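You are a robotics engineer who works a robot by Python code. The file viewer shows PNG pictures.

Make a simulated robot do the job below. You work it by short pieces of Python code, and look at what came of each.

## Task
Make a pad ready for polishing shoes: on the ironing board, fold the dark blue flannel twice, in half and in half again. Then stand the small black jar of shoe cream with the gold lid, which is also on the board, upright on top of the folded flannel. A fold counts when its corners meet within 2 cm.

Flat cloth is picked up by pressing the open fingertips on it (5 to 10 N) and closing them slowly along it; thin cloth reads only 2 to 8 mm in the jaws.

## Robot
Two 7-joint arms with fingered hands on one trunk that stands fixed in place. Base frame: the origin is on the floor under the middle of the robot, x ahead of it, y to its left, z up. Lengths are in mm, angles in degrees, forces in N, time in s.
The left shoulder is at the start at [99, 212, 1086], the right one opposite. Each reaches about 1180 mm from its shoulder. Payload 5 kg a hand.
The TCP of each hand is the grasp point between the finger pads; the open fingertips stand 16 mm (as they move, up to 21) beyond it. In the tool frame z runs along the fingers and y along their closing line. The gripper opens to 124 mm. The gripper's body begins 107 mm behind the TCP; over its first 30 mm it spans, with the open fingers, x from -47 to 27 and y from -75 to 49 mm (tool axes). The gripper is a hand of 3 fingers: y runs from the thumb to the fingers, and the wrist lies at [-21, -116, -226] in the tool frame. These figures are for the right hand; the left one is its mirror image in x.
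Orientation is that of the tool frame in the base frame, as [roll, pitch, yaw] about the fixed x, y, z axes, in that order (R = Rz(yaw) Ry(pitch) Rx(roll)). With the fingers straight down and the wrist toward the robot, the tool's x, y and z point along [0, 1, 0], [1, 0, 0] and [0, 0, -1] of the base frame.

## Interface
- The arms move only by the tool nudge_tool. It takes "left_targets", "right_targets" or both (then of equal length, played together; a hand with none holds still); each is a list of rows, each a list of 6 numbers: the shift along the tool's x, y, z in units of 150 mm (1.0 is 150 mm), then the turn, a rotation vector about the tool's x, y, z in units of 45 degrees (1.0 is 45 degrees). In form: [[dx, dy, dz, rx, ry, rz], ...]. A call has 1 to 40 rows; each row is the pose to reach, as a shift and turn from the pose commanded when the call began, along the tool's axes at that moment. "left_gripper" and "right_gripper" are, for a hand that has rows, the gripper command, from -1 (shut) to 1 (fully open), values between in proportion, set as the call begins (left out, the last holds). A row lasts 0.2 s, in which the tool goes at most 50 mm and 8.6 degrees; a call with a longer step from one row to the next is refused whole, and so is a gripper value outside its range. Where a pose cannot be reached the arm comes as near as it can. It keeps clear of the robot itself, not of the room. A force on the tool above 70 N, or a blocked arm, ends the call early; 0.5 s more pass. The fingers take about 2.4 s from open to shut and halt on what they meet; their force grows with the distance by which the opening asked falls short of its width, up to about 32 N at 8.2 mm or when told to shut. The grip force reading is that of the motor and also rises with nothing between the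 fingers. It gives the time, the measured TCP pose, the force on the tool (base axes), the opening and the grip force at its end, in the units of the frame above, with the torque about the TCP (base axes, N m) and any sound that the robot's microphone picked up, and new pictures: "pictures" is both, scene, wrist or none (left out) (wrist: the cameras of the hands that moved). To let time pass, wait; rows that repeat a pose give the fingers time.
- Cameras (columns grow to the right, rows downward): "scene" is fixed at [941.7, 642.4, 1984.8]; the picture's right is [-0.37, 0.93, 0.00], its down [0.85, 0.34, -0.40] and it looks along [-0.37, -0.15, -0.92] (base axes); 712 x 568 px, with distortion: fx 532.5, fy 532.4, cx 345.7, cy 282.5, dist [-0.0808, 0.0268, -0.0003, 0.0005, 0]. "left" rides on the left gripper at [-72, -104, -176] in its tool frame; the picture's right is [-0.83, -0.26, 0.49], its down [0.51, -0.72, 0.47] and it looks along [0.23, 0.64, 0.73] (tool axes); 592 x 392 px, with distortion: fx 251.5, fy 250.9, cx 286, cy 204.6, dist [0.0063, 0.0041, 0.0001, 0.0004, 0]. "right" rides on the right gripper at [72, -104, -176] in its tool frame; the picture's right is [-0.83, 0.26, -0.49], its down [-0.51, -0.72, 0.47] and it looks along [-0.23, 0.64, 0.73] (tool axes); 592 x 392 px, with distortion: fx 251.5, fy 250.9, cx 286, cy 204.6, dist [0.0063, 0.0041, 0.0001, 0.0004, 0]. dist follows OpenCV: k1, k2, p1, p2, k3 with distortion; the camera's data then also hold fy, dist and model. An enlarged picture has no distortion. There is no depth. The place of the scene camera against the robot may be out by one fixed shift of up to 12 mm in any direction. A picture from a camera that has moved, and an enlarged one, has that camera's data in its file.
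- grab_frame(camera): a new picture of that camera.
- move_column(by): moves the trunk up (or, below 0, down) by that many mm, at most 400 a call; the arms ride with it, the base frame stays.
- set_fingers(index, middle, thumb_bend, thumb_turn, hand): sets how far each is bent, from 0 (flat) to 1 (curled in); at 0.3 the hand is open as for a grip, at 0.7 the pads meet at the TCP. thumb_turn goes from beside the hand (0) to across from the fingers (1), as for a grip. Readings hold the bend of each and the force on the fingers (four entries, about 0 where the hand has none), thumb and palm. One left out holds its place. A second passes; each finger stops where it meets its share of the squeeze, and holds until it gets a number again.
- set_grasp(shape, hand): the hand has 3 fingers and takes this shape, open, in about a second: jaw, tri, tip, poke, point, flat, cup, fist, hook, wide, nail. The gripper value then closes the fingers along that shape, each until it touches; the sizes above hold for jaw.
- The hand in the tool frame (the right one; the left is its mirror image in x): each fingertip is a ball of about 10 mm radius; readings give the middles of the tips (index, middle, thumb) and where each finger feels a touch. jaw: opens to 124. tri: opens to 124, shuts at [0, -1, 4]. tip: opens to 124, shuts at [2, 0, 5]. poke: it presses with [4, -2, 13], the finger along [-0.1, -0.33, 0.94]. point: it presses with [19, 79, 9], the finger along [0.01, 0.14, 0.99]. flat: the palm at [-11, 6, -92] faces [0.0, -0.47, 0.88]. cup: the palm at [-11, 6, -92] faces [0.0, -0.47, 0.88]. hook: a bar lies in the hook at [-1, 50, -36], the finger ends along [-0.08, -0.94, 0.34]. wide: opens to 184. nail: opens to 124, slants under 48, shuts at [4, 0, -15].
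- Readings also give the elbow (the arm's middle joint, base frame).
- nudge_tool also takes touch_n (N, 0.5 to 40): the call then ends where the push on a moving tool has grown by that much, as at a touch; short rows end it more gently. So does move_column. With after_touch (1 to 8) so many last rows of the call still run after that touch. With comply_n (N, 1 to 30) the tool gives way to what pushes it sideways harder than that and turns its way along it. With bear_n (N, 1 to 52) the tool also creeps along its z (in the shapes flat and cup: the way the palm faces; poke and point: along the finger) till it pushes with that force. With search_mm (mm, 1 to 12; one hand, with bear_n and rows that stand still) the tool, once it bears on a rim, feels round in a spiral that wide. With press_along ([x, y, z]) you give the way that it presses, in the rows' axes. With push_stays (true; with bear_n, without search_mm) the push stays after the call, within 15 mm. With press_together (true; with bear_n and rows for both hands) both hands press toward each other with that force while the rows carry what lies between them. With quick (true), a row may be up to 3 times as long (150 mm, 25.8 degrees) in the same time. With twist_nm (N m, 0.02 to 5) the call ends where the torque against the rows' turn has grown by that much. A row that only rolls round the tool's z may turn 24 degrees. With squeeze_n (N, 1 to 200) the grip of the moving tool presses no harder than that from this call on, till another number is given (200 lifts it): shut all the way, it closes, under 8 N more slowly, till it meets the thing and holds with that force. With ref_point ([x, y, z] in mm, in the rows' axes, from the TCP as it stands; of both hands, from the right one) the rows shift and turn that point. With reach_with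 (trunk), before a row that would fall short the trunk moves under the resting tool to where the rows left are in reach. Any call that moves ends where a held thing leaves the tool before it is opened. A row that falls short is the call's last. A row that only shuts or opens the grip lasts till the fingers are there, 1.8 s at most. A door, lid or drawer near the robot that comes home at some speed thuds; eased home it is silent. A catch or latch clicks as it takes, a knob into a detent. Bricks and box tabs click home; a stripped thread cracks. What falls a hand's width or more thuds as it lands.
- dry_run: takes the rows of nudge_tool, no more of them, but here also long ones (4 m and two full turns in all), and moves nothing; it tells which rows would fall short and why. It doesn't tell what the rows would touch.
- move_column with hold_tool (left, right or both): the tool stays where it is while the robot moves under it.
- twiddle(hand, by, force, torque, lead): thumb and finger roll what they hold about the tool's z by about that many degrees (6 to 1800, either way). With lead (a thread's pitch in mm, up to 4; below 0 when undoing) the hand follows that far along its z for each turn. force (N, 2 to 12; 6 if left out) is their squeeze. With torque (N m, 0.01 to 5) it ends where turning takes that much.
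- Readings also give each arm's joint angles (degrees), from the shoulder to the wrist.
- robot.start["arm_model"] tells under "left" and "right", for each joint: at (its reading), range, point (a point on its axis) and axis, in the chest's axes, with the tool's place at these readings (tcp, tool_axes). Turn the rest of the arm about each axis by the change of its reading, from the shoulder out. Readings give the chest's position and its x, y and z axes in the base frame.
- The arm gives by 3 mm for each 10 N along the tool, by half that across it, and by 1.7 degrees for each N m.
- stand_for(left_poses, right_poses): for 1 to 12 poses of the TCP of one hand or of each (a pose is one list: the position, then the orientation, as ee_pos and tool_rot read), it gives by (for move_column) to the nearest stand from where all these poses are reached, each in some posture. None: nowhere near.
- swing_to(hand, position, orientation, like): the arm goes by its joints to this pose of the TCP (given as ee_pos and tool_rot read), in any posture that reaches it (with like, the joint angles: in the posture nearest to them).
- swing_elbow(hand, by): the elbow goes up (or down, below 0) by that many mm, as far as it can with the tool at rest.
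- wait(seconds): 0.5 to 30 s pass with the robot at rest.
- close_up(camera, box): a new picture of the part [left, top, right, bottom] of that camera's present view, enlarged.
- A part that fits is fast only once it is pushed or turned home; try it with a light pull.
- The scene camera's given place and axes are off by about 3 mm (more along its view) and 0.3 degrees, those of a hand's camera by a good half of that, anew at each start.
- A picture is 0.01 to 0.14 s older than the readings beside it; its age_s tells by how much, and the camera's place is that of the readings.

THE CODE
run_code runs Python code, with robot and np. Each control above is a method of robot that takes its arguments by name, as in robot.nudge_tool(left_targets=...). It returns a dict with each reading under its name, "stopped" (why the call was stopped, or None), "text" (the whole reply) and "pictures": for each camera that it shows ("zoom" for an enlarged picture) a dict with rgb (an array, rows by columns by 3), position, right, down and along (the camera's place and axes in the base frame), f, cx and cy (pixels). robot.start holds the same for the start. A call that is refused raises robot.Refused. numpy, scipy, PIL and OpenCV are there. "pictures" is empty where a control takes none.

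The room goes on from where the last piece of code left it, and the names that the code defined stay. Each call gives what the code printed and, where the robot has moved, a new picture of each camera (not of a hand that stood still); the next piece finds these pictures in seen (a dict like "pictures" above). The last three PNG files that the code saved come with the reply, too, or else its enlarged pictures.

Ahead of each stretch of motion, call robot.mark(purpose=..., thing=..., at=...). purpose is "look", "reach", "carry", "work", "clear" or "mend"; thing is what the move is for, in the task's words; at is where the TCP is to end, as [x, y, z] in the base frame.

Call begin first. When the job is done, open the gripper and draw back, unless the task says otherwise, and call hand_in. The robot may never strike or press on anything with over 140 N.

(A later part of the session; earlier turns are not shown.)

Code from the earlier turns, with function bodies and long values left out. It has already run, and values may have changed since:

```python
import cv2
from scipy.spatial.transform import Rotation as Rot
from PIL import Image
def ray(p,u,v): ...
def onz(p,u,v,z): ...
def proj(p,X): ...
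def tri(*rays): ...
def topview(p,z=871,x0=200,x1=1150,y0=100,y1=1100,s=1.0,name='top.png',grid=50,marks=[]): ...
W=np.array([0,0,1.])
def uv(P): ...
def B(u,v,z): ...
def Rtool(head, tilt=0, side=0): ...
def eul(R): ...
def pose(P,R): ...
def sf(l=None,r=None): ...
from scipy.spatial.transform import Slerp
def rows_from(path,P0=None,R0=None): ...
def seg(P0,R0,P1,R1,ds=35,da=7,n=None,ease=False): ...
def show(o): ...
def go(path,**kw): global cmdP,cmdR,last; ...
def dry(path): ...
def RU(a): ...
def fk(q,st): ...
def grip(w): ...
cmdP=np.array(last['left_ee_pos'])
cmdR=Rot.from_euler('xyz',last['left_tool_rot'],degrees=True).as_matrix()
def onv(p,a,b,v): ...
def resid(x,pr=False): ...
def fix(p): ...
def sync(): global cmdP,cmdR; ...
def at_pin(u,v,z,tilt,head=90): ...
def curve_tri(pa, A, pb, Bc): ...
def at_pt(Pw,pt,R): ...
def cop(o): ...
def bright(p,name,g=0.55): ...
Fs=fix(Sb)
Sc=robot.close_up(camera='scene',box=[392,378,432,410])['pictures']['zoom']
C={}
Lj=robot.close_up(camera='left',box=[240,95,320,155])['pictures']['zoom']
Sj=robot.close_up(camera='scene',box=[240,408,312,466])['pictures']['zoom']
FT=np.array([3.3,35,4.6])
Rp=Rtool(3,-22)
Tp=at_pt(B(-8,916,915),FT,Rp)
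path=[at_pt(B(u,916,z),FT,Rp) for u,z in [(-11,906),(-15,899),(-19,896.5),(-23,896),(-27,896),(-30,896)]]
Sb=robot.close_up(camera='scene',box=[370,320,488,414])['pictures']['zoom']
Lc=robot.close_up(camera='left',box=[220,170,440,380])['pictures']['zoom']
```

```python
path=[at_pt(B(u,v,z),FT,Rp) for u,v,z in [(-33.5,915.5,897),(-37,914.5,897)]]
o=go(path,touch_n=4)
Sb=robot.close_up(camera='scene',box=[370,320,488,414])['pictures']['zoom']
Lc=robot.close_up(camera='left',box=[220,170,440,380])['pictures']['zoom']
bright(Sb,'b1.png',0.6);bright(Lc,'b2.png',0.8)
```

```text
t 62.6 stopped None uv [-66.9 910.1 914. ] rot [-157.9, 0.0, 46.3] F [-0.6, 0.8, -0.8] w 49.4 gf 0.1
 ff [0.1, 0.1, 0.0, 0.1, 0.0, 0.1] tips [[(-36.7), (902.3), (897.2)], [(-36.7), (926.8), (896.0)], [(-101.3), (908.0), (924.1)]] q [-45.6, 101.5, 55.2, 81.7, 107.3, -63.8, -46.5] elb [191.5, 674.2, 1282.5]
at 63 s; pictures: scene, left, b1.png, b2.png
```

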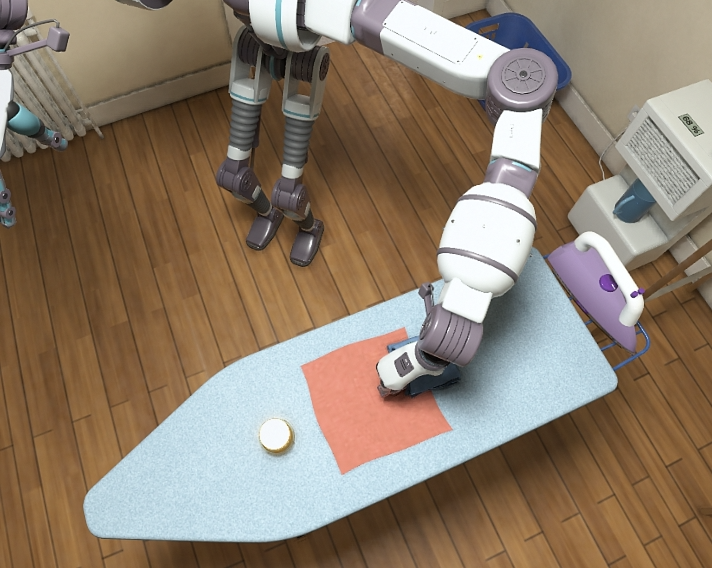

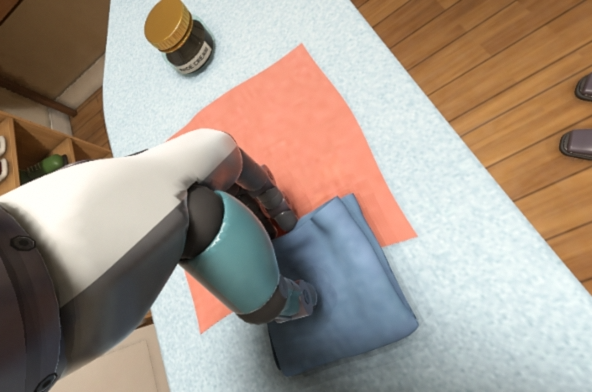

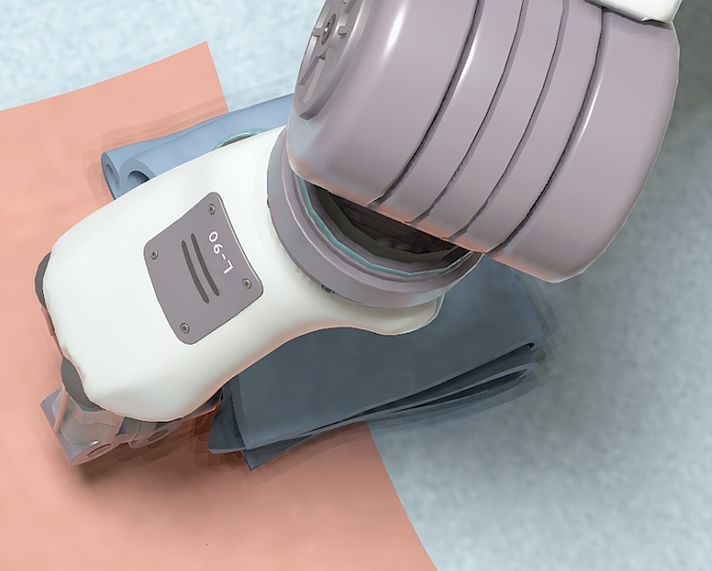

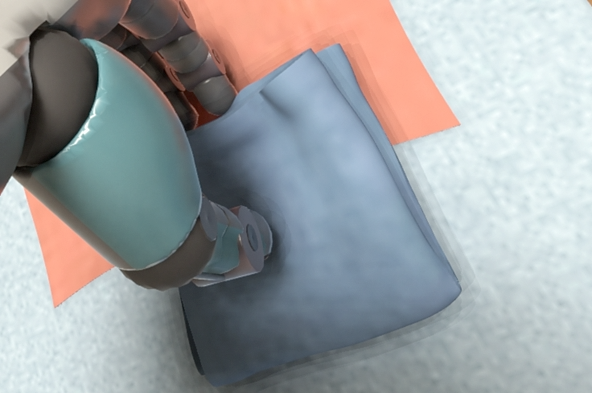

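```python
def smooth_path(keys,ds=40,da=6.5):
    # keys: list of (P,R); a smooth curve through them, cut into rows
    from scipy.interpolate import PchipInterpolator
    Ps=np.array([k[0] for k in keys]);Rs=Rot.from_matrix([k[1] for k in keys])
    c=[0]
    for i in range(1,len(keys)): c.append(c[-1]+max(np.linalg.norm(Ps[i]-Ps[i-1])/ds,np.degrees((Rs[i-1].inv()*Rs[i]).magnitude())/da,0.8))
    n=int(np.ceil(c[-1]));f=PchipInterpolator(c,np.array([uv(p) for p in Ps]));s=Slerp(c,Rs)
    return [(B(*f(t)),s(t).as_matrix()) for t in np.minimum(np.arange(1,n+1)/n*c[-1],c[-1])]
RJ=Rtool(15,0)
robot.mark(purpose='reach',thing='small black jar of shoe cream',at=list(B(239,931,905)))
keys=[(cmdP,cmdR),(cmdP+B(9,0,5),cmdR),(cmdP+B(30,2,32),Rtool(4,-19)),(B(60,920,980),Rtool(8,-12)),(B(170,928,990),Rtool(13,-3)),(B(225,931,980),RJ),(B(239,931,965),RJ)]
path=smooth_path(keys,ds=36)
dry(path+[(B(239,931,905),RJ)])
o=go(path[:2])
o=go(path[2:],left_gripper=grip(102))
Sb=robot.close_up(camera='scene',box=[370,320,488,414])['pictures']['zoom']
Lc=robot.close_up(camera='left',box=[200,150,440,372])['pictures']['zoom']
```

```text
every row is in reach
left fingertips at the last pose, as now bent (base frame): [[870.0, 436.0, 897.0], [883.0, 456.0, 897.0], [815.0, 481.0, 898.0]]
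t 63.4 stopped None uv [-37.8 915.5 944.9] rot [-160.8, 0.2, 47.3] F [0.1, -0.4, 0.0] w 49.4 gf 0.1
 ff [0.0, 0.1, 0.1, 0.1, 0.1, 0.0] tips [[(-6.6), (908.3), (929.6)], [(-7.1), (932.7), (928.4)], [(-72.6), (912.8), (953.2)]] q [-43.8, 102.9, 56.1, 81.2, 109.7, -64.4, -45.0] elb [201.5, 670.3, 1287.4]
t 65.8 stopped None uv [237.5 935.8 961.8] rot [-179.8, 0.1, 58.4] F [-0.8, -0.6, 0.5] w 103.0 gf 0.1
 ff [0.1, 0.1, 0.1, 0.0, 0.0, 0.0] tips [[(298.6), (943.1), (956.6)], [(292.4), (967.8), (956.3)], [(177.8), (918.9), (957.8)]] q [-50.4, 120.6, 59.7, 76.2, 118.6, -40.0, -28.0] elb [336.6, 608.5, 1299.9]
at 66 s; pictures: scene, left, 326_zoom.png, 327_zoom.png
```

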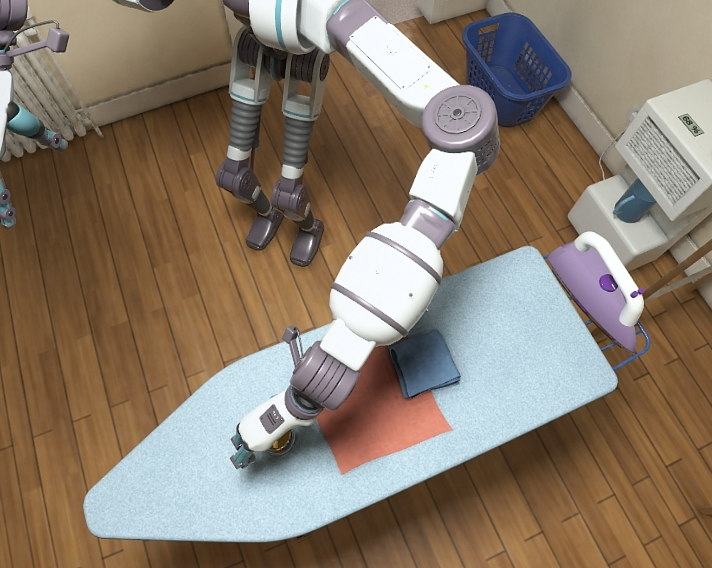

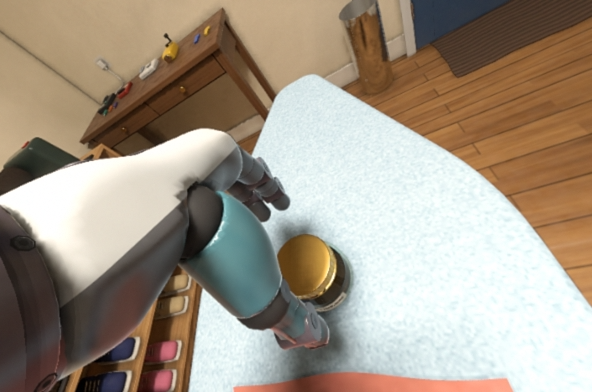

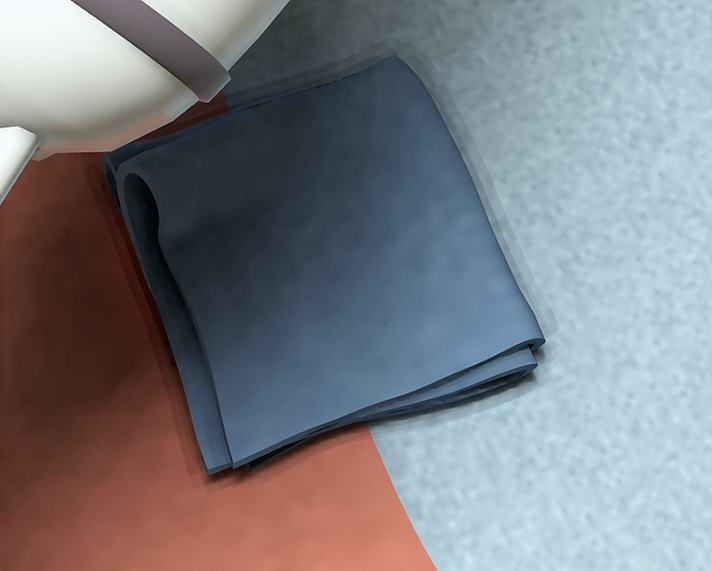

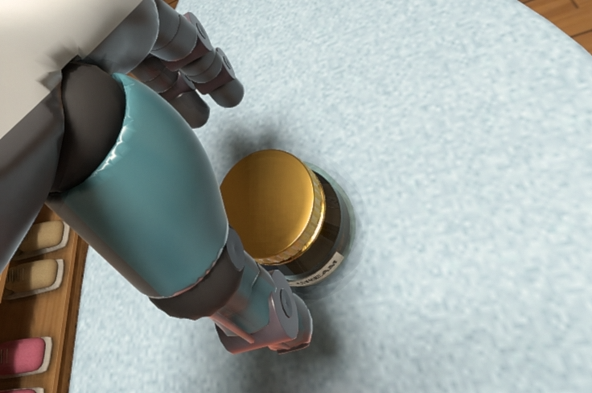

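```python
def fitc(P):
    A=np.c_[2*P[:,:2],np.ones(len(P))];s=np.linalg.lstsq(A,(P[:,:2]**2).sum(1),rcond=None)[0];return s[:2],round(float(np.sqrt(s[2]+s[:2]@s[:2])),1)
rimL=[(268,150),(298,161),(313,200),(300,237),(270,256),(238,162),(222,185)]
rimJ=[(157,185),(185,122),(240,77),(295,63),(322,88),(295,145),(240,190),(185,207)]
rimS=[(195,258),(345,102),(489,245),(335,406),(240,145),(447,140),(445,355),(237,362)]
for z in (930,933,936,939):
    print(z,[fitc(np.array([uv(onz(p,*q,z)) for q in r])) for p,r in ((Lc,rimL),(Lj,rimJ),(fix(Sj),rimS))])
def circ(p,c,r,z,im,col):
    pts=np.array([proj(p,B(c[0]+r*np.cos(a),c[1]+r*np.sin(a),z)) for a in np.linspace(0,6.284,60)])
    cv2.polylines(im,[np.round(pts).astype(np.int32)],True,col,1)
ims=[]
for p in (Lj,Lc):
    im=p['rgb'].copy()
    for r,z,col in ((30,936,(255,0,0)),(30,925,(255,0,0)),(35,905,(0,255,0)),(35,885,(0,0,255))): circ(p,(239.5,933),r,z,im,col)
    ims.append(im)
Image.fromarray(np.hstack(ims)).save('b1.png')
```

```text
930 [(array([242.2, 936.8]), 29.4), (array([251.5, 938.6]), 30.7), (array([238.8, 931.9]), 29.5)]
933 [(array([241. , 935.4]), 29.0), (array([245.6, 936.3]), 30.3), (array([238.5, 932.4]), 29.4)]
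936 [(array([239.7, 933.9]), 28.6), (array([239.7, 934. ]), 29.9), (array([238.3, 932.9]), 29.3)]
939 [(array([238.5, 932.5]), 28.2), (array([233.9, 931.7]), 29.5), (array([238.1, 933.5]), 29.3)]
at 66 s; pictures: b1.png
```

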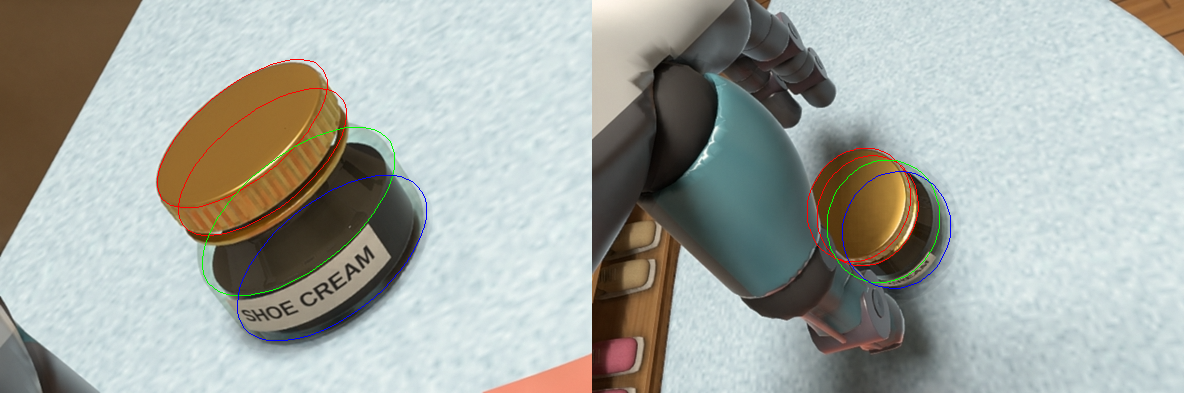

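```python
o=go([(B(239.6,931.2,z),RJ) for z in (945,925,911,904,903)])
o=go([(B(239.6,931.2,903),RJ)]*4,left_gripper=-1,squeeze_n=20)
print(o['left_fingertips'],cop(o))
Lc=robot.close_up(camera='left',box=[200,150,440,372])['pictures']['zoom']
```

```text
t 67.2 stopped None uv [238.1 933.5 900.4] rot [-179.8, 0.0, 58.4] F [0.0, -0.4, -0.5] w 103.0 gf 0.1
 ff [0.0, 0.1, 0.0, 0.0, 0.1, 0.1] tips [[(299.2), (940.8), (895.2)], [(293.0), (965.5), (894.9)], [(178.3), (916.6), (896.4)]] q [-53.9, 123.1, 54.6, 74.2, 124.8, -33.1, -33.2] elb [349.6, 594.3, 1294.6]
t 70.0 stopped None uv [238.4 933.5 900.5] rot [-179.9, 0.0, 58.4] F [-0.5, -0.1, 0.0] w 57.2 gf 20.2
 ff [10.8, 8.4, 0.0, 0.0, 19.4, 0.0] tips [[(274.8), (935.4), (895.5)], [(268.6), (958.9), (895.5)], [(196.0), (921.5), (895.8)]] q [-54.0, 123.1, 54.7, 74.2, 124.8, -33.0, -33.3] elb [351.6, 595.3, 1295.2]
code37:10: RuntimeWarning: divide by zero encountered in scalar divide
  return 'Fz',F[2],'Fu',round(F@U,1),'Fv',round(F@V,1),'cop u',round(-(T@V)/F[2],1),'cop v',round((T@U)/F[2],1)
[[-7.8, 35.6, 4.9], [16.5, 35.9, 4.9], [-0.3, -44.0, 4.8]] ('Fz', np.float64(0.0), 'Fu', np.float64(-0.3), 'Fv', np.float64(-0.4), 'cop u', np.float64(inf), 'cop v', np.float64(inf))
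at 70 s; pictures: scene, left, 331_zoom.png
```

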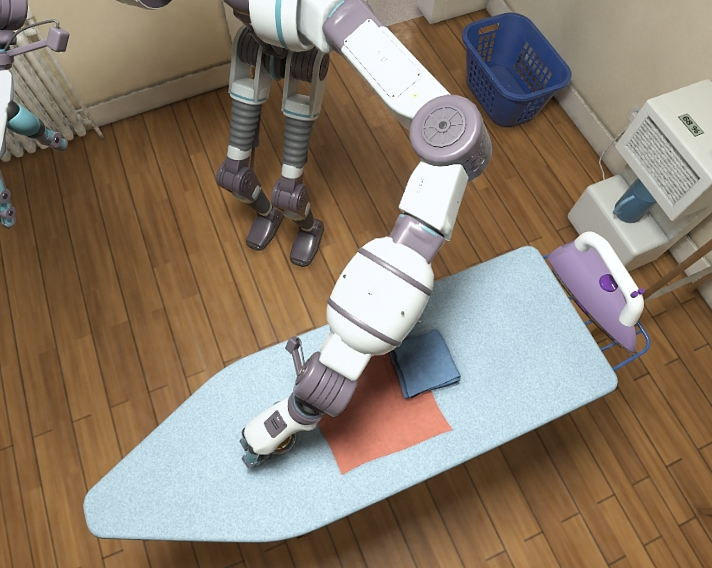

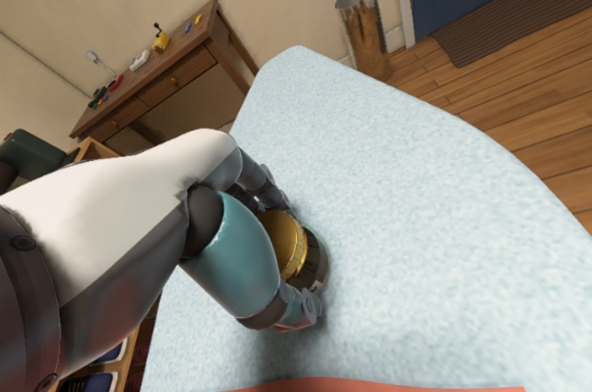

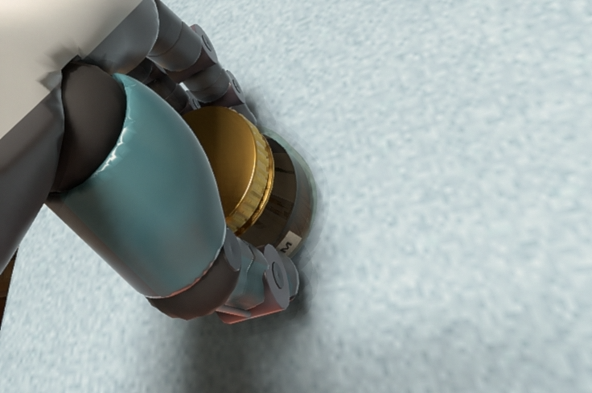

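```python
robot.mark(purpose='carry',thing='small black jar of shoe cream',at=list(B(-88,897,913)))
keys=[(B(239.6,931.2,903),RJ),(B(239.6,931.2,913),RJ),(B(228,930,940),RJ),(B(170,924,962),RJ),(B(20,908,968),RJ),(B(-60,900,962),RJ),(B(-84,897.5,952),RJ),(B(-88,897,945),RJ)]
path=smooth_path(keys,ds=34)
dry(path+[(B(-88,897,910),RJ)])
o=go(path)
print(o['left_fingertips'])
Sb=robot.close_up(camera='scene',box=[370,320,488,414])['pictures']['zoom']
Lc=robot.close_up(camera='left',box=[200,170,440,392])['pictures']['zoom']
```

```text
every row is in reach
left fingertips at the last pose, as now bent (base frame): [[623.0, 651.0, 903.0], [636.0, 671.0, 903.0], [559.0, 700.0, 904.0]]
t 72.9 stopped None uv [-89.2 899.9 941.1] rot [-179.9, 0.1, 58.4] F [-0.1, 0.1, -1.4] w 56.3 gf 20.2
 ff [9.7, 9.6, 0.0, 0.0, 19.8, 0.0] tips [[(-52.3), (901.0), (935.9)], [(-58.9), (925.4), (936.1)], [(-132.1), (888.6), (937.1)]] q [-34.1, 86.7, 50.1, 88.6, 114.8, -52.2, -46.6] elb [79.2, 692.1, 1239.8]
[[-8.7, 35.8, 5.2], [16.5, 35.9, 4.9], [0.5, -44.4, 4.1]]
at 73 s; pictures: scene, left, 335_zoom.png, 336_zoom.png
```

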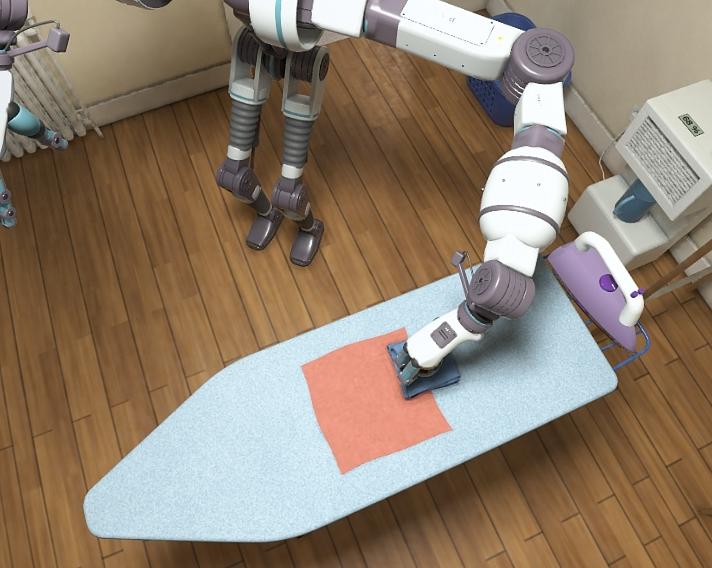

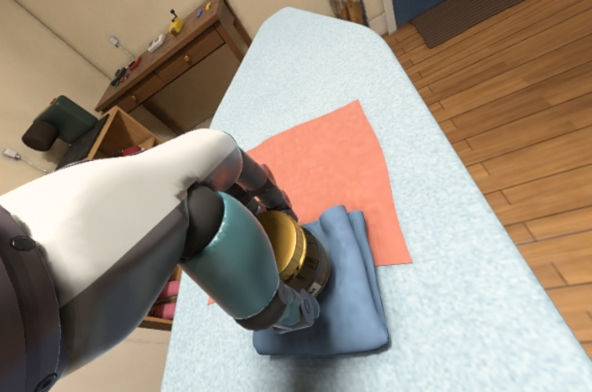

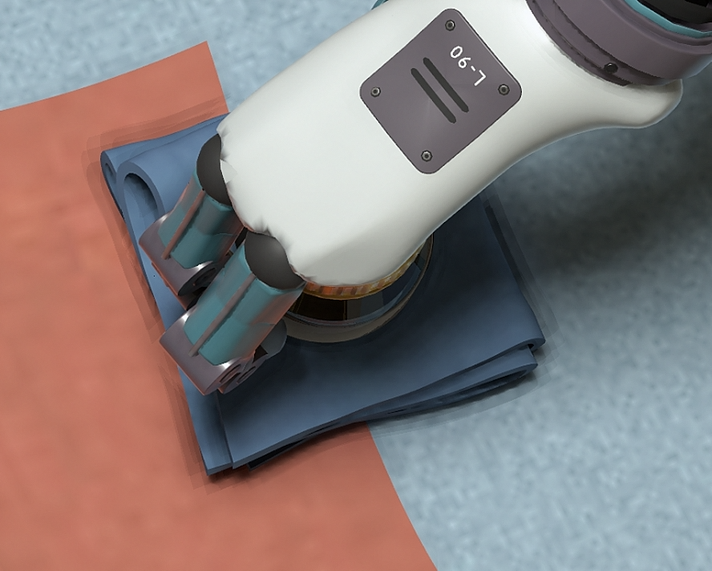

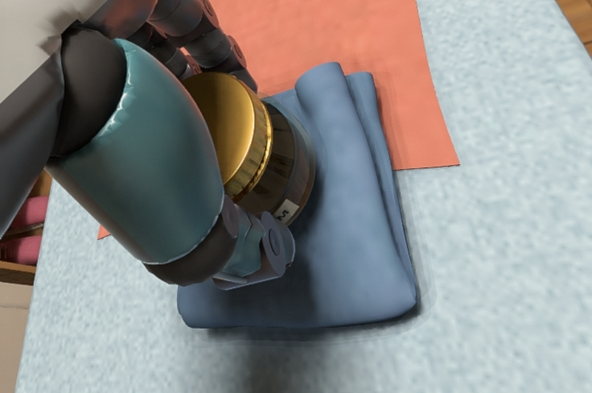

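```python
o=go([(B(-89,896,z),RJ) for z in (932,924,919,915,912,909,906)],touch_n=3)
Sb=robot.close_up(camera='scene',box=[370,320,488,414])['pictures']['zoom']
Lc=robot.close_up(camera='left',box=[200,150,440,372])['pictures']['zoom']
```

```text
t 75.0 stopped stopped in row 5 (left hand): the force on the tool changed by as much as was asked; the commanded pose now lies on the row's line, as far along as the tool got uv [-89.8 897.  915.9] rot [-179.9, 0.0, 58.4] F [0.2, 0.2, 1.1] w 56.6 gf 19.9
 ff [12.2, 9.8, 0.0, 0.0, 21.6, 0.0] tips [[(-54.3), (897.6), (910.7)], [(-59.6), (922.4), (910.9)], [(-133.8), (885.3), (911.8)]] q [-34.7, 87.2, 47.3, 88.2, 116.4, -49.2, -48.5] elb [77.9, 690.5, 1242.7]
at 75 s; pictures: scene, left, 339_zoom.png, 340_zoom.png
```

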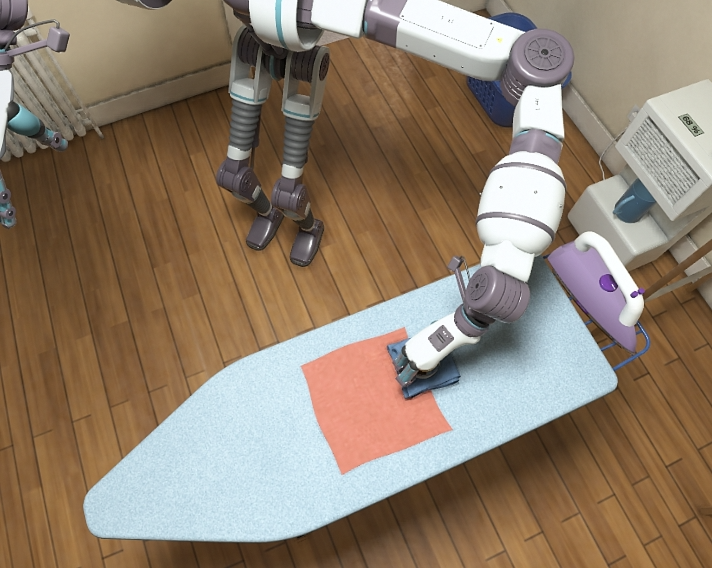

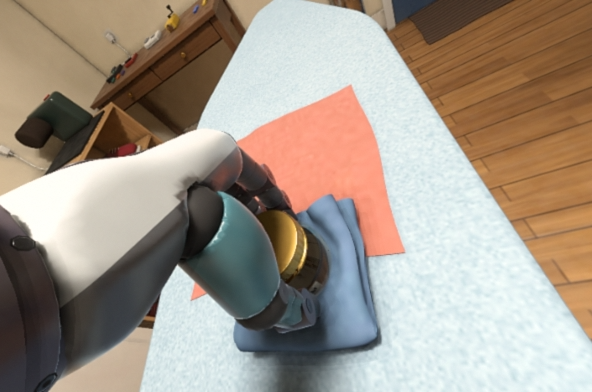

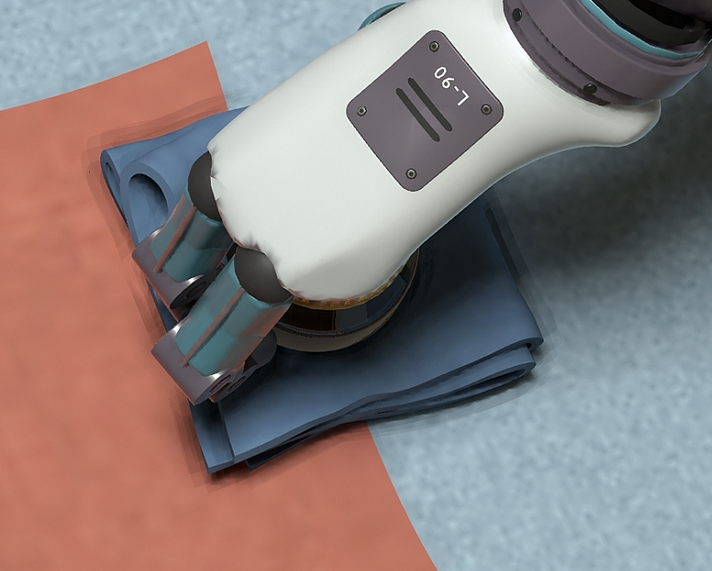

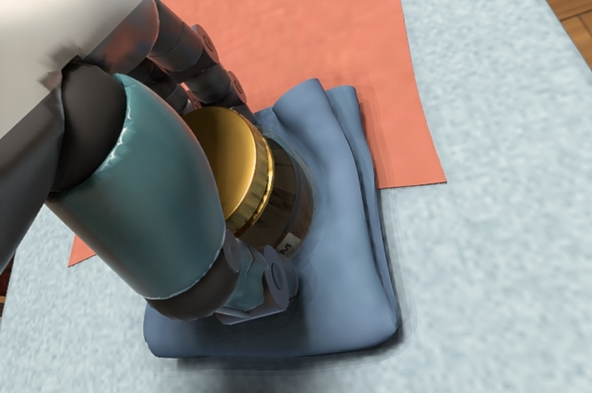

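```python
sync();P0=cmdP.copy()
robot.mark(purpose='clear',thing='small black jar of shoe cream',at=list(B(-150,720,1080)))
o=go([(P0,RJ),(P0,RJ),(P0+W*2,RJ)],left_gripper=grip(86))
keys=[(P0+W*2,RJ),(P0+W*14,RJ),(P0+W*45,RJ),(P0+B(-2,-4,80),RJ),(B(-112,840,1045),Rtool(25,2)),(B(-150,720,1080),Rtool(43,4))]
path=smooth_path(keys,ds=34)
dry(path)
o=go(path[:3]);o=go(path[3:],left_gripper=1)
Sb=robot.close_up(camera='scene',box=[370,320,488,414])['pictures']['zoom']
Lf=robot.grab_frame(camera='left')['pictures']['left']
c=proj(Lf,B(-95,898,905));print(c)
Lc=robot.close_up(camera='left',box=[int(c[0]-75),int(c[1]-55),int(c[0]+75),int(c[1]+55)])['pictures']['zoom']
```

```text
t 76.0 stopped None uv [-89.8 897.6 918.3] rot [-179.9, 0.1, 57.9] F [0.0, 0.5, 0.3] w 87.6 gf 0.2
 ff [0.1, 0.0, 0.0, 0.1, 0.0, 0.0] tips [[(-36.1), (902.9), (913.2)], [(-42.4), (925.4), (913.5)], [(-142.3), (884.6), (914.6)]] q [-34.5, 87.2, 47.3, 88.1, 116.7, -49.6, -49.1] elb [77.9, 690.5, 1242.7]
every row is in reach
left fingertips at the last pose, as now bent (base frame): [[477.0, 588.0, 1079.0], [479.0, 612.0, 1079.0], [371.0, 604.0, 1073.0]]
t 77.2 stopped None uv [-93.5 891.5 999.8] rot [179.9, -0.3, 58.7] F [0.1, -0.8, -0.1] w 87.5 gf 0.1
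 ff [0.1, 0.0, 0.0, 0.0, 0.0, 0.1] tips [[(-39.9), (897.5), (994.8)], [(-46.5), (920.0), (995.3)], [(-145.8), (877.8), (995.9)]] q [-28.3, 83.9, 53.3, 91.2, 109.8, -59.9, -41.5] elb [60.6, 691.1, 1227.9]
t 78.9 stopped None uv [-152.   721.9 1083. ] rot [175.7, -0.2, 86.1] F [-0.1, 0.7, -0.4] w 118.3 gf 0.0
 ff [0.1, 0.0, 0.0, 0.1, 0.0, 0.0] tips [[(-94.7), (763.2), (1084.2)], [(-110.2), (783.1), (1083.5)], [(-204.2), (673.9), (1076.1)]] q [-30.2, 57.8, 76.6, 126.5, 83.9, -72.4, 1.4] elb [-114.3, 635.6, 1127.6]
[274.3 244.1]
at 79 s; pictures: scene, left, 346_zoom.png, 348_zoom.png
```

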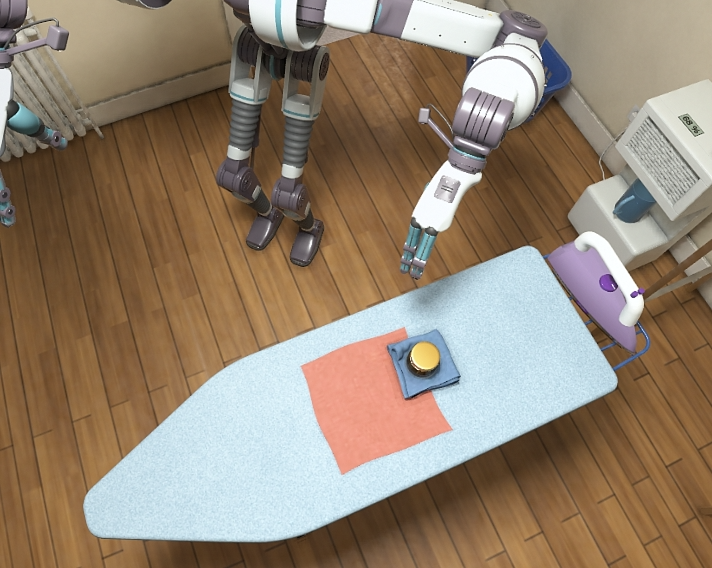

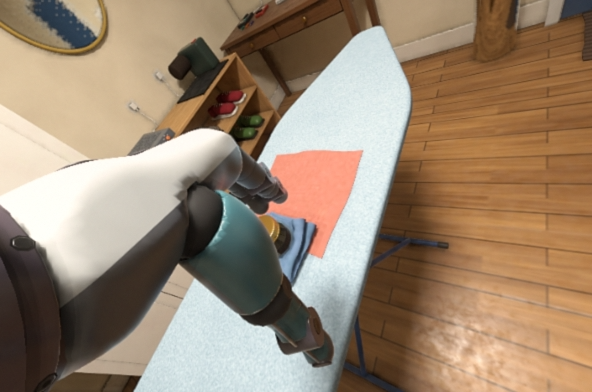

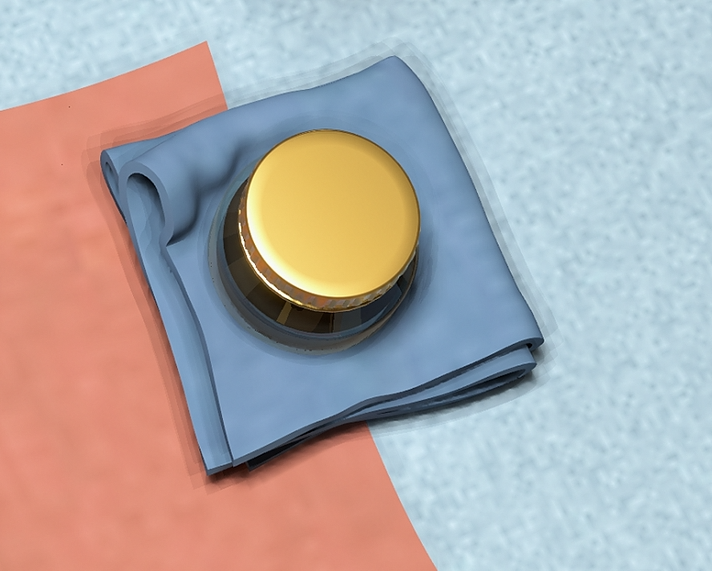

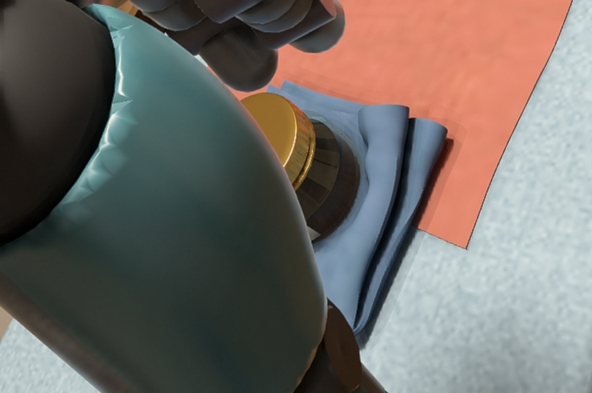

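```python
Fs=fix(Sb)
Q={}
for n,a,b in [('third',(207,470),(284,81)),('top',(232,461),(268,85)),('upper loop',(121,176),(409,110)),('lower loop',(102,154),(447,130)),('red NL',(206,41),(467,248))]:
    X,e=tri(ray(Fs,*a),ray(Lc,*b));Q[n]=uv(X);print(n,Q[n],np.round(e,1))
Q['bottom']=uv(onz(Fs,249,466,886));print(Q['bottom'])
for a,b in [('bottom','third'),('bottom','top'),('third','top'),('upper loop','lower loop')]:
    d=Q[a]-Q[b];print(a,b,d,round(np.linalg.norm(d[:2]),1),round(np.linalg.norm(d),1))
print('lid',fitc(np.array([uv(onz(Fs,*q,951)) for q in [(245,210),(325,130),(420,218),(338,297),(272,150),(395,155),(395,275),(268,268)]])))
Sx=robot.close_up(camera='scene',box=[380,332,425,368])['pictures']['zoom'];bright(Sx,'b1.png',0.7)
Lx=robot.close_up(camera='left',box=[262,203,328,258])['pictures']['zoom'];bright(Lx,'b2.png',0.7)
Sy=robot.close_up(camera='scene',box=[392,378,432,410])['pictures']['zoom'];bright(Sy,'b3.png',0.7)
```

```text
third [-28.  953.1 898.1] [0.9 0.9]
top [-35.8 954.8 906.7] [0.6 0.6]
upper loop [-38.6 850.  909.9] [1.2 1.2]
lower loop [-38.7 835.8 892.7] [1.2 1.2]
red NL [-92.5 807.  881.9] [1.5 1.5]
[-45.  955.6 886. ]
bottom third [-17.    2.5 -12.1] 17.1 21.0
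bottom top [ -9.2   0.8 -20.7] 9.2 22.6
third top [ 7.8 -1.7 -8.5] 8.0 11.7
upper loop lower loop [ 0.1 14.2 17.2] 14.2 22.3
lid (array([-93. , 897.8]), 29.1)
at 79 s; pictures: b1.png, b2.png, b3.png
```

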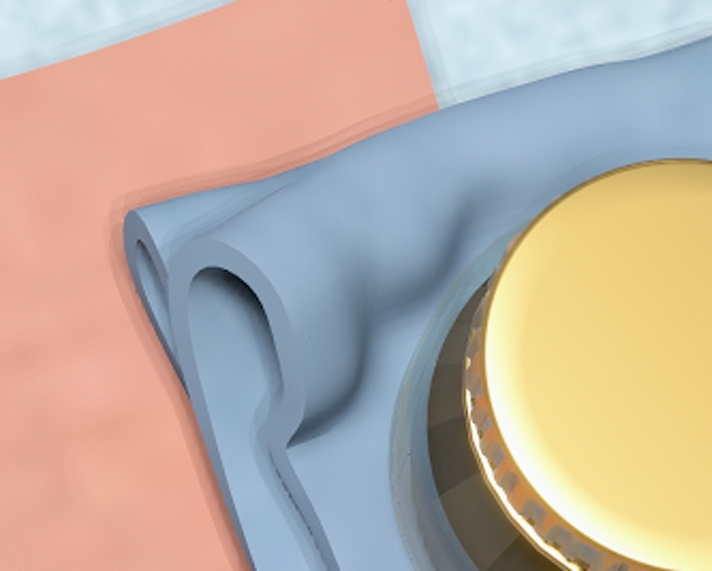

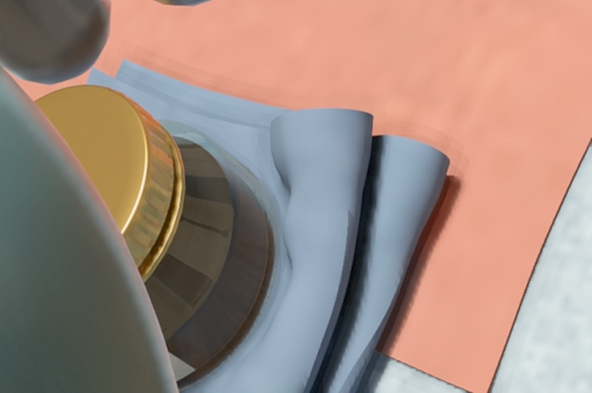

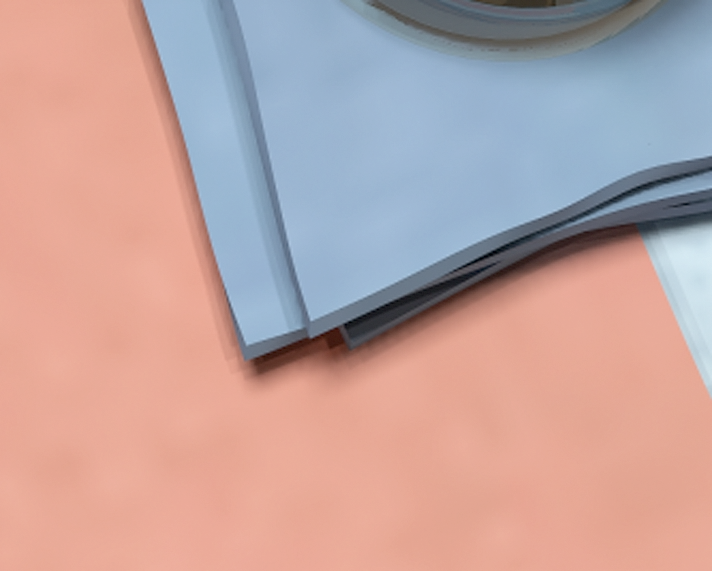

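```python
Lz=robot.close_up(camera='left',box=[266,206,296,228])['pictures']['zoom']
a=Lz['rgb'].astype(float);Image.fromarray(np.clip((a-a.min())*255/(a.max()-a.min()),0,255).astype(np.uint8)).save('b1.png')
Fy=fix(Sy)
for n,a,b in [('third',(247,345),(123,60)),('top',(309,320),(92,67))]:
    X,e=tri(ray(Fy,*a),ray(Lx,*b));print(n,uv(X),np.round(e,1))
print('bottom',uv(onz(Fy,352,341,886.5)),uv(Lx['position']))
im=Lx['rgb'].copy()
for q,col in (((247,345),(255,0,0)),((309,320),(0,255,0)),((352,341),(0,0,255))):
    for z in range(882,912,4):
        p=proj(Lx,onz(Fy,*q,z));cv2.circle(im,(int(p[0]),int(p[1])),1,col,-1)
        if z in (886,898): cv2.circle(im,(int(p[0]),int(p[1])),3,col,1)
Image.fromarray(cv2.resize(im[20:140,50:230],None,fx=5,fy=5,interpolation=cv2.INTER_CUBIC)).save('b2.png')
```

```text
third [-28.  953.1 898.6] [1.3 1.3]
top [-35.7 954.3 907.4] [1.3 1.3]
bottom [-45.1 956.5 886.5] [-186.7  586.2 1252.4]
at 79 s; pictures: b1.png, b2.png
```

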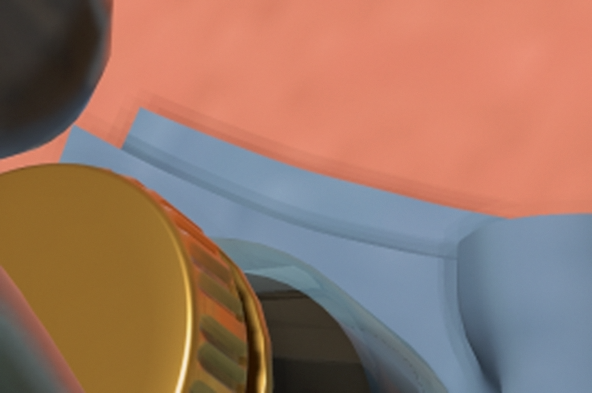

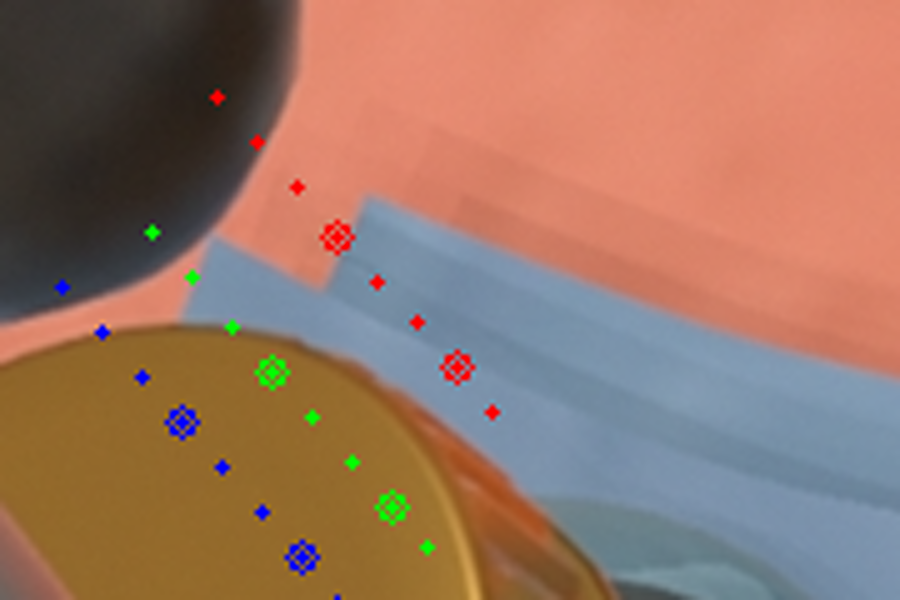

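```python
robot.mark(purpose='mend',thing='small black jar of shoe cream',at=list(B(-89,896,917)))
keys=[(cmdP,cmdR),(B(-110,845,1035),Rtool(24,1)),(B(-91,890,992),RJ),(B(-89.5,895.5,960),RJ),(B(-89.5,895.5,930),RJ),(B(-89.5,895.5,920),RJ),(B(-89.5,895.5,918.5),RJ)]
path=smooth_path(keys,ds=34)
o=go(path[:-3],left_gripper=grip(92))
Lc=robot.close_up(camera='left',box=[200,150,440,372])['pictures']['zoom']
print([uv(p[0]) for p in path[-3:]])
```

```text
t 80.8 stopped None uv [-88.4 893.7 972.7] rot [-179.8, 0.2, 58.0] F [-0.2, -0.3, 0.1] w 92.0 gf 0.1
 ff [0.0, 0.1, 0.0, 0.0, 0.0, 0.0] tips [[(-31.8), (899.6), (967.2)], [(-39.4), (922.2), (967.7)], [(-143.6), (878.4), (969.0)]] q [-29.7, 85.2, 50.8, 90.2, 111.9, -57.1, -43.8] elb [65.8, 692.8, 1235.5]
[array([-89.5, 895.5, 937.7]), array([-89.5, 895.5, 920.8]), array([-89.5, 895.5, 918.5])]
at 81 s; pictures: scene, left, 355_zoom.png
```

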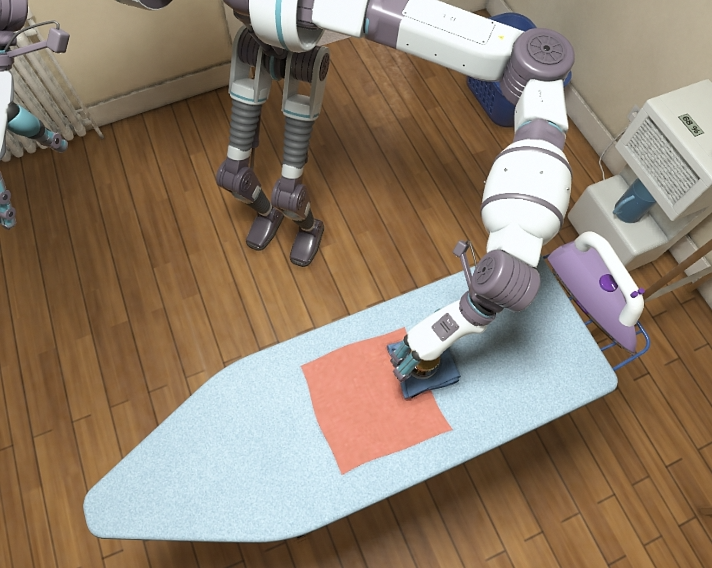

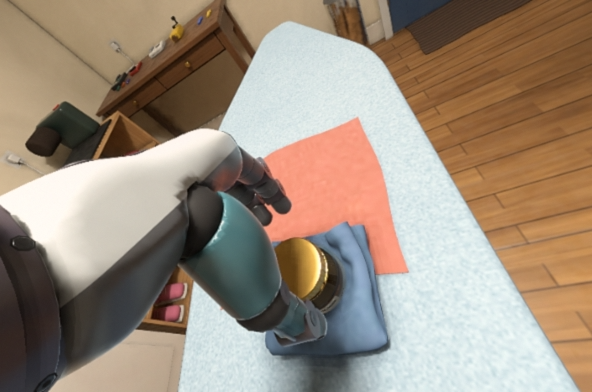

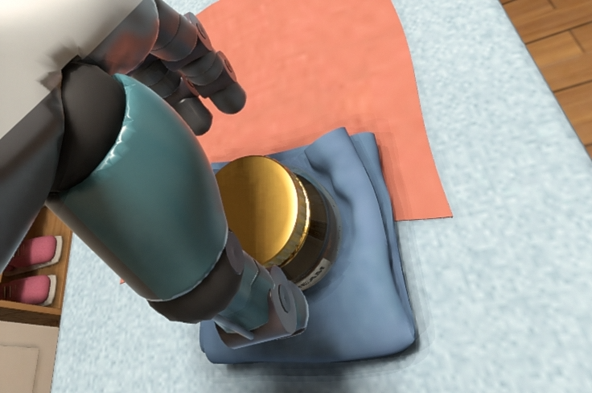

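```python
o=go([(B(-91.5,895.5,z),RJ) for z in (948,930,921,920)])
o=go([(B(-91.5,895.5,920),RJ)]*2,left_gripper=-1,squeeze_n=20)
tp=np.array(o['left_fingertips']);cj,rj=fitc(tp);print(cj,rj)
sync();jc=uv(cmdP+cmdR@np.array([cj[0],cj[1],0]));print('jar centre',jc)
assert 50<o['left_gripper_width']<72
P0=cmdP.copy();D=B(-73-jc[0],920.5-jc[1],0)
robot.mark(purpose='mend',thing='small black jar of shoe cream',at=list(P0+D))
o=go([(P0+W*8,RJ),(P0+W*20,RJ),(P0+W*27+D*0.3,RJ),(P0+W*27+D*0.8,RJ),(P0+W*22+D,RJ)])
Sb=robot.close_up(camera='scene',box=[370,320,488,414])['pictures']['zoom']
Lc=robot.close_up(camera='left',box=[200,170,440,392])['pictures']['zoom']
```

```text
t 81.9 stopped None uv [-90.6 895.9 921.9] rot [-179.9, 0.0, 57.9] F [0.5, -0.5, -0.2] w 92.0 gf 0.1
 ff [0.0, 0.0, 0.0, 0.0, 0.0, 0.0] tips [[(-33.9), (901.8), (916.5)], [(-41.4), (924.4), (917.0)], [(-145.7), (880.7), (918.1)]] q [-31.2, 86.5, 45.2, 88.6, 115.6, -50.5, -48.4] elb [80.6, 689.7, 1239.9]
t 83.9 stopped None uv [-90.6 896.1 921.9] rot [180.0, -0.1, 57.9] F [-0.3, 0.0, 0.5] w 58.7 gf 20.3
 ff [10.8, 8.0, 0.1, 0.0, 19.6, 0.1] tips [[(-52.8), (898.6), (916.7)], [(-56.3), (921.5), (917.2)], [(-131.3), (885.4), (917.9)]] q [-31.2, 86.5, 45.1, 88.5, 115.6, -50.5, -48.4] elb [80.6, 689.7, 1239.9]
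[ 8.6 -1.3] 41.6
jar centre [-94.  904.  921.9]
t 85.3 stopped None uv [-71.8 910.7 940. ] rot [-179.9, 0.0, 57.9] F [0.6, 0.4, -2.2] w 57.8 gf 20.2
 ff [11.1, 8.3, 0.1, 0.1, 20.2, 0.0] tips [[(-33.9), (913.2), (934.7)], [(-38.5), (935.8), (935.1)], [(-112.5), (900.0), (936.1)]] q [-30.2, 89.9, 44.4, 86.6, 117.5, -50.7, -47.7] elb [105.5, 686.9, 1251.7]
at 85 s; pictures: scene, left, 360_zoom.png, 361_zoom.png
```

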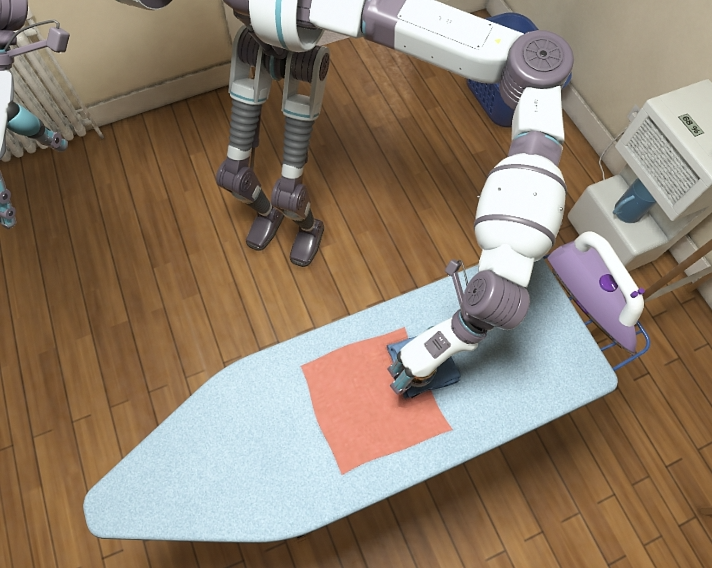

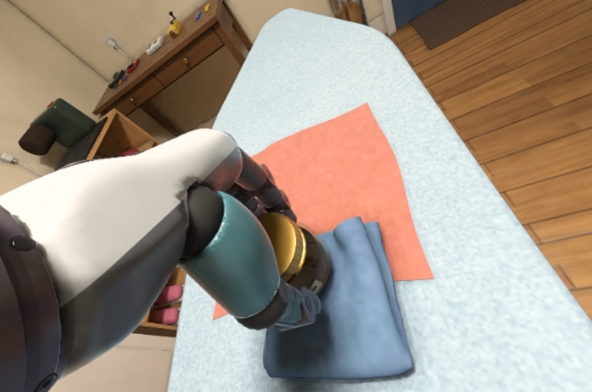

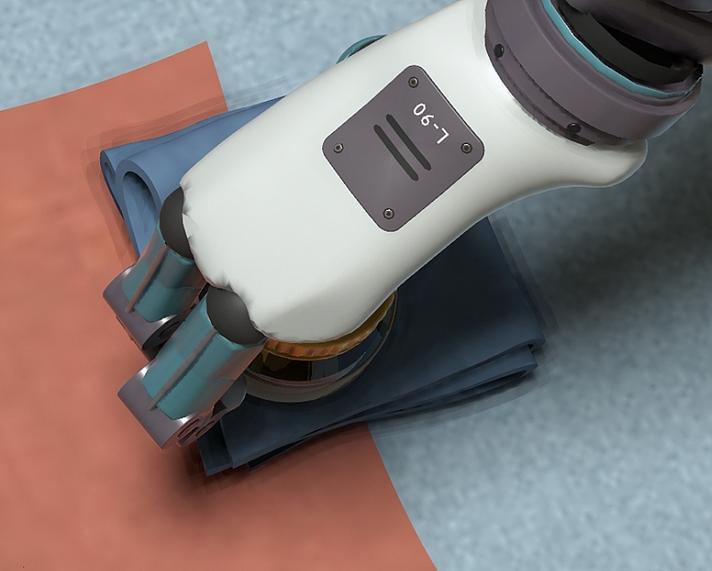

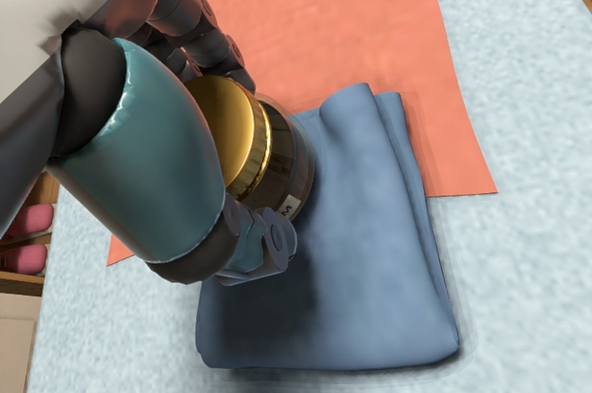

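```python
rim=[(200,75),(232,92),(253,135),(243,170),(226,185),(185,80)]
print('lid now',fitc(np.array([uv(onz(Lc,*q,969)) for q in rim])))
o=go([(B(-70.5,v,z),RJ) for v,z in ((916.5,938),(918,932),(918,926),(918,922),(918,919),(918,916),(918,913))],touch_n=3.5)
Sb=robot.close_up(camera='scene',box=[370,320,488,414])['pictures']['zoom']
Lc=robot.close_up(camera='left',box=[200,170,440,392])['pictures']['zoom']
```

```text
lid now (array([-71.5, 921.5]), 32.2)
t 87.2 stopped stopped in row 6 (left hand): the force on the tool changed by as much as was asked; the commanded pose now lies on the row's line, as far along as the tool got uv [-68.9 919.2 920.6] rot [180.0, -0.1, 57.9] F [0.4, 0.1, 0.8] w 57.7 gf 19.9
 ff [11.0, 8.1, 0.1, 0.1, 20.2, 0.1] tips [[(-31.1), (921.7), (915.4)], [(-35.6), (944.4), (915.8)], [(-110.1), (908.2), (917.9)]] q [-31.8, 91.7, 42.1, 84.8, 121.1, -47.6, -50.8] elb [114.2, 690.2, 1259.5]
at 87 s; pictures: scene, left, 364_zoom.png, 365_zoom.png
```

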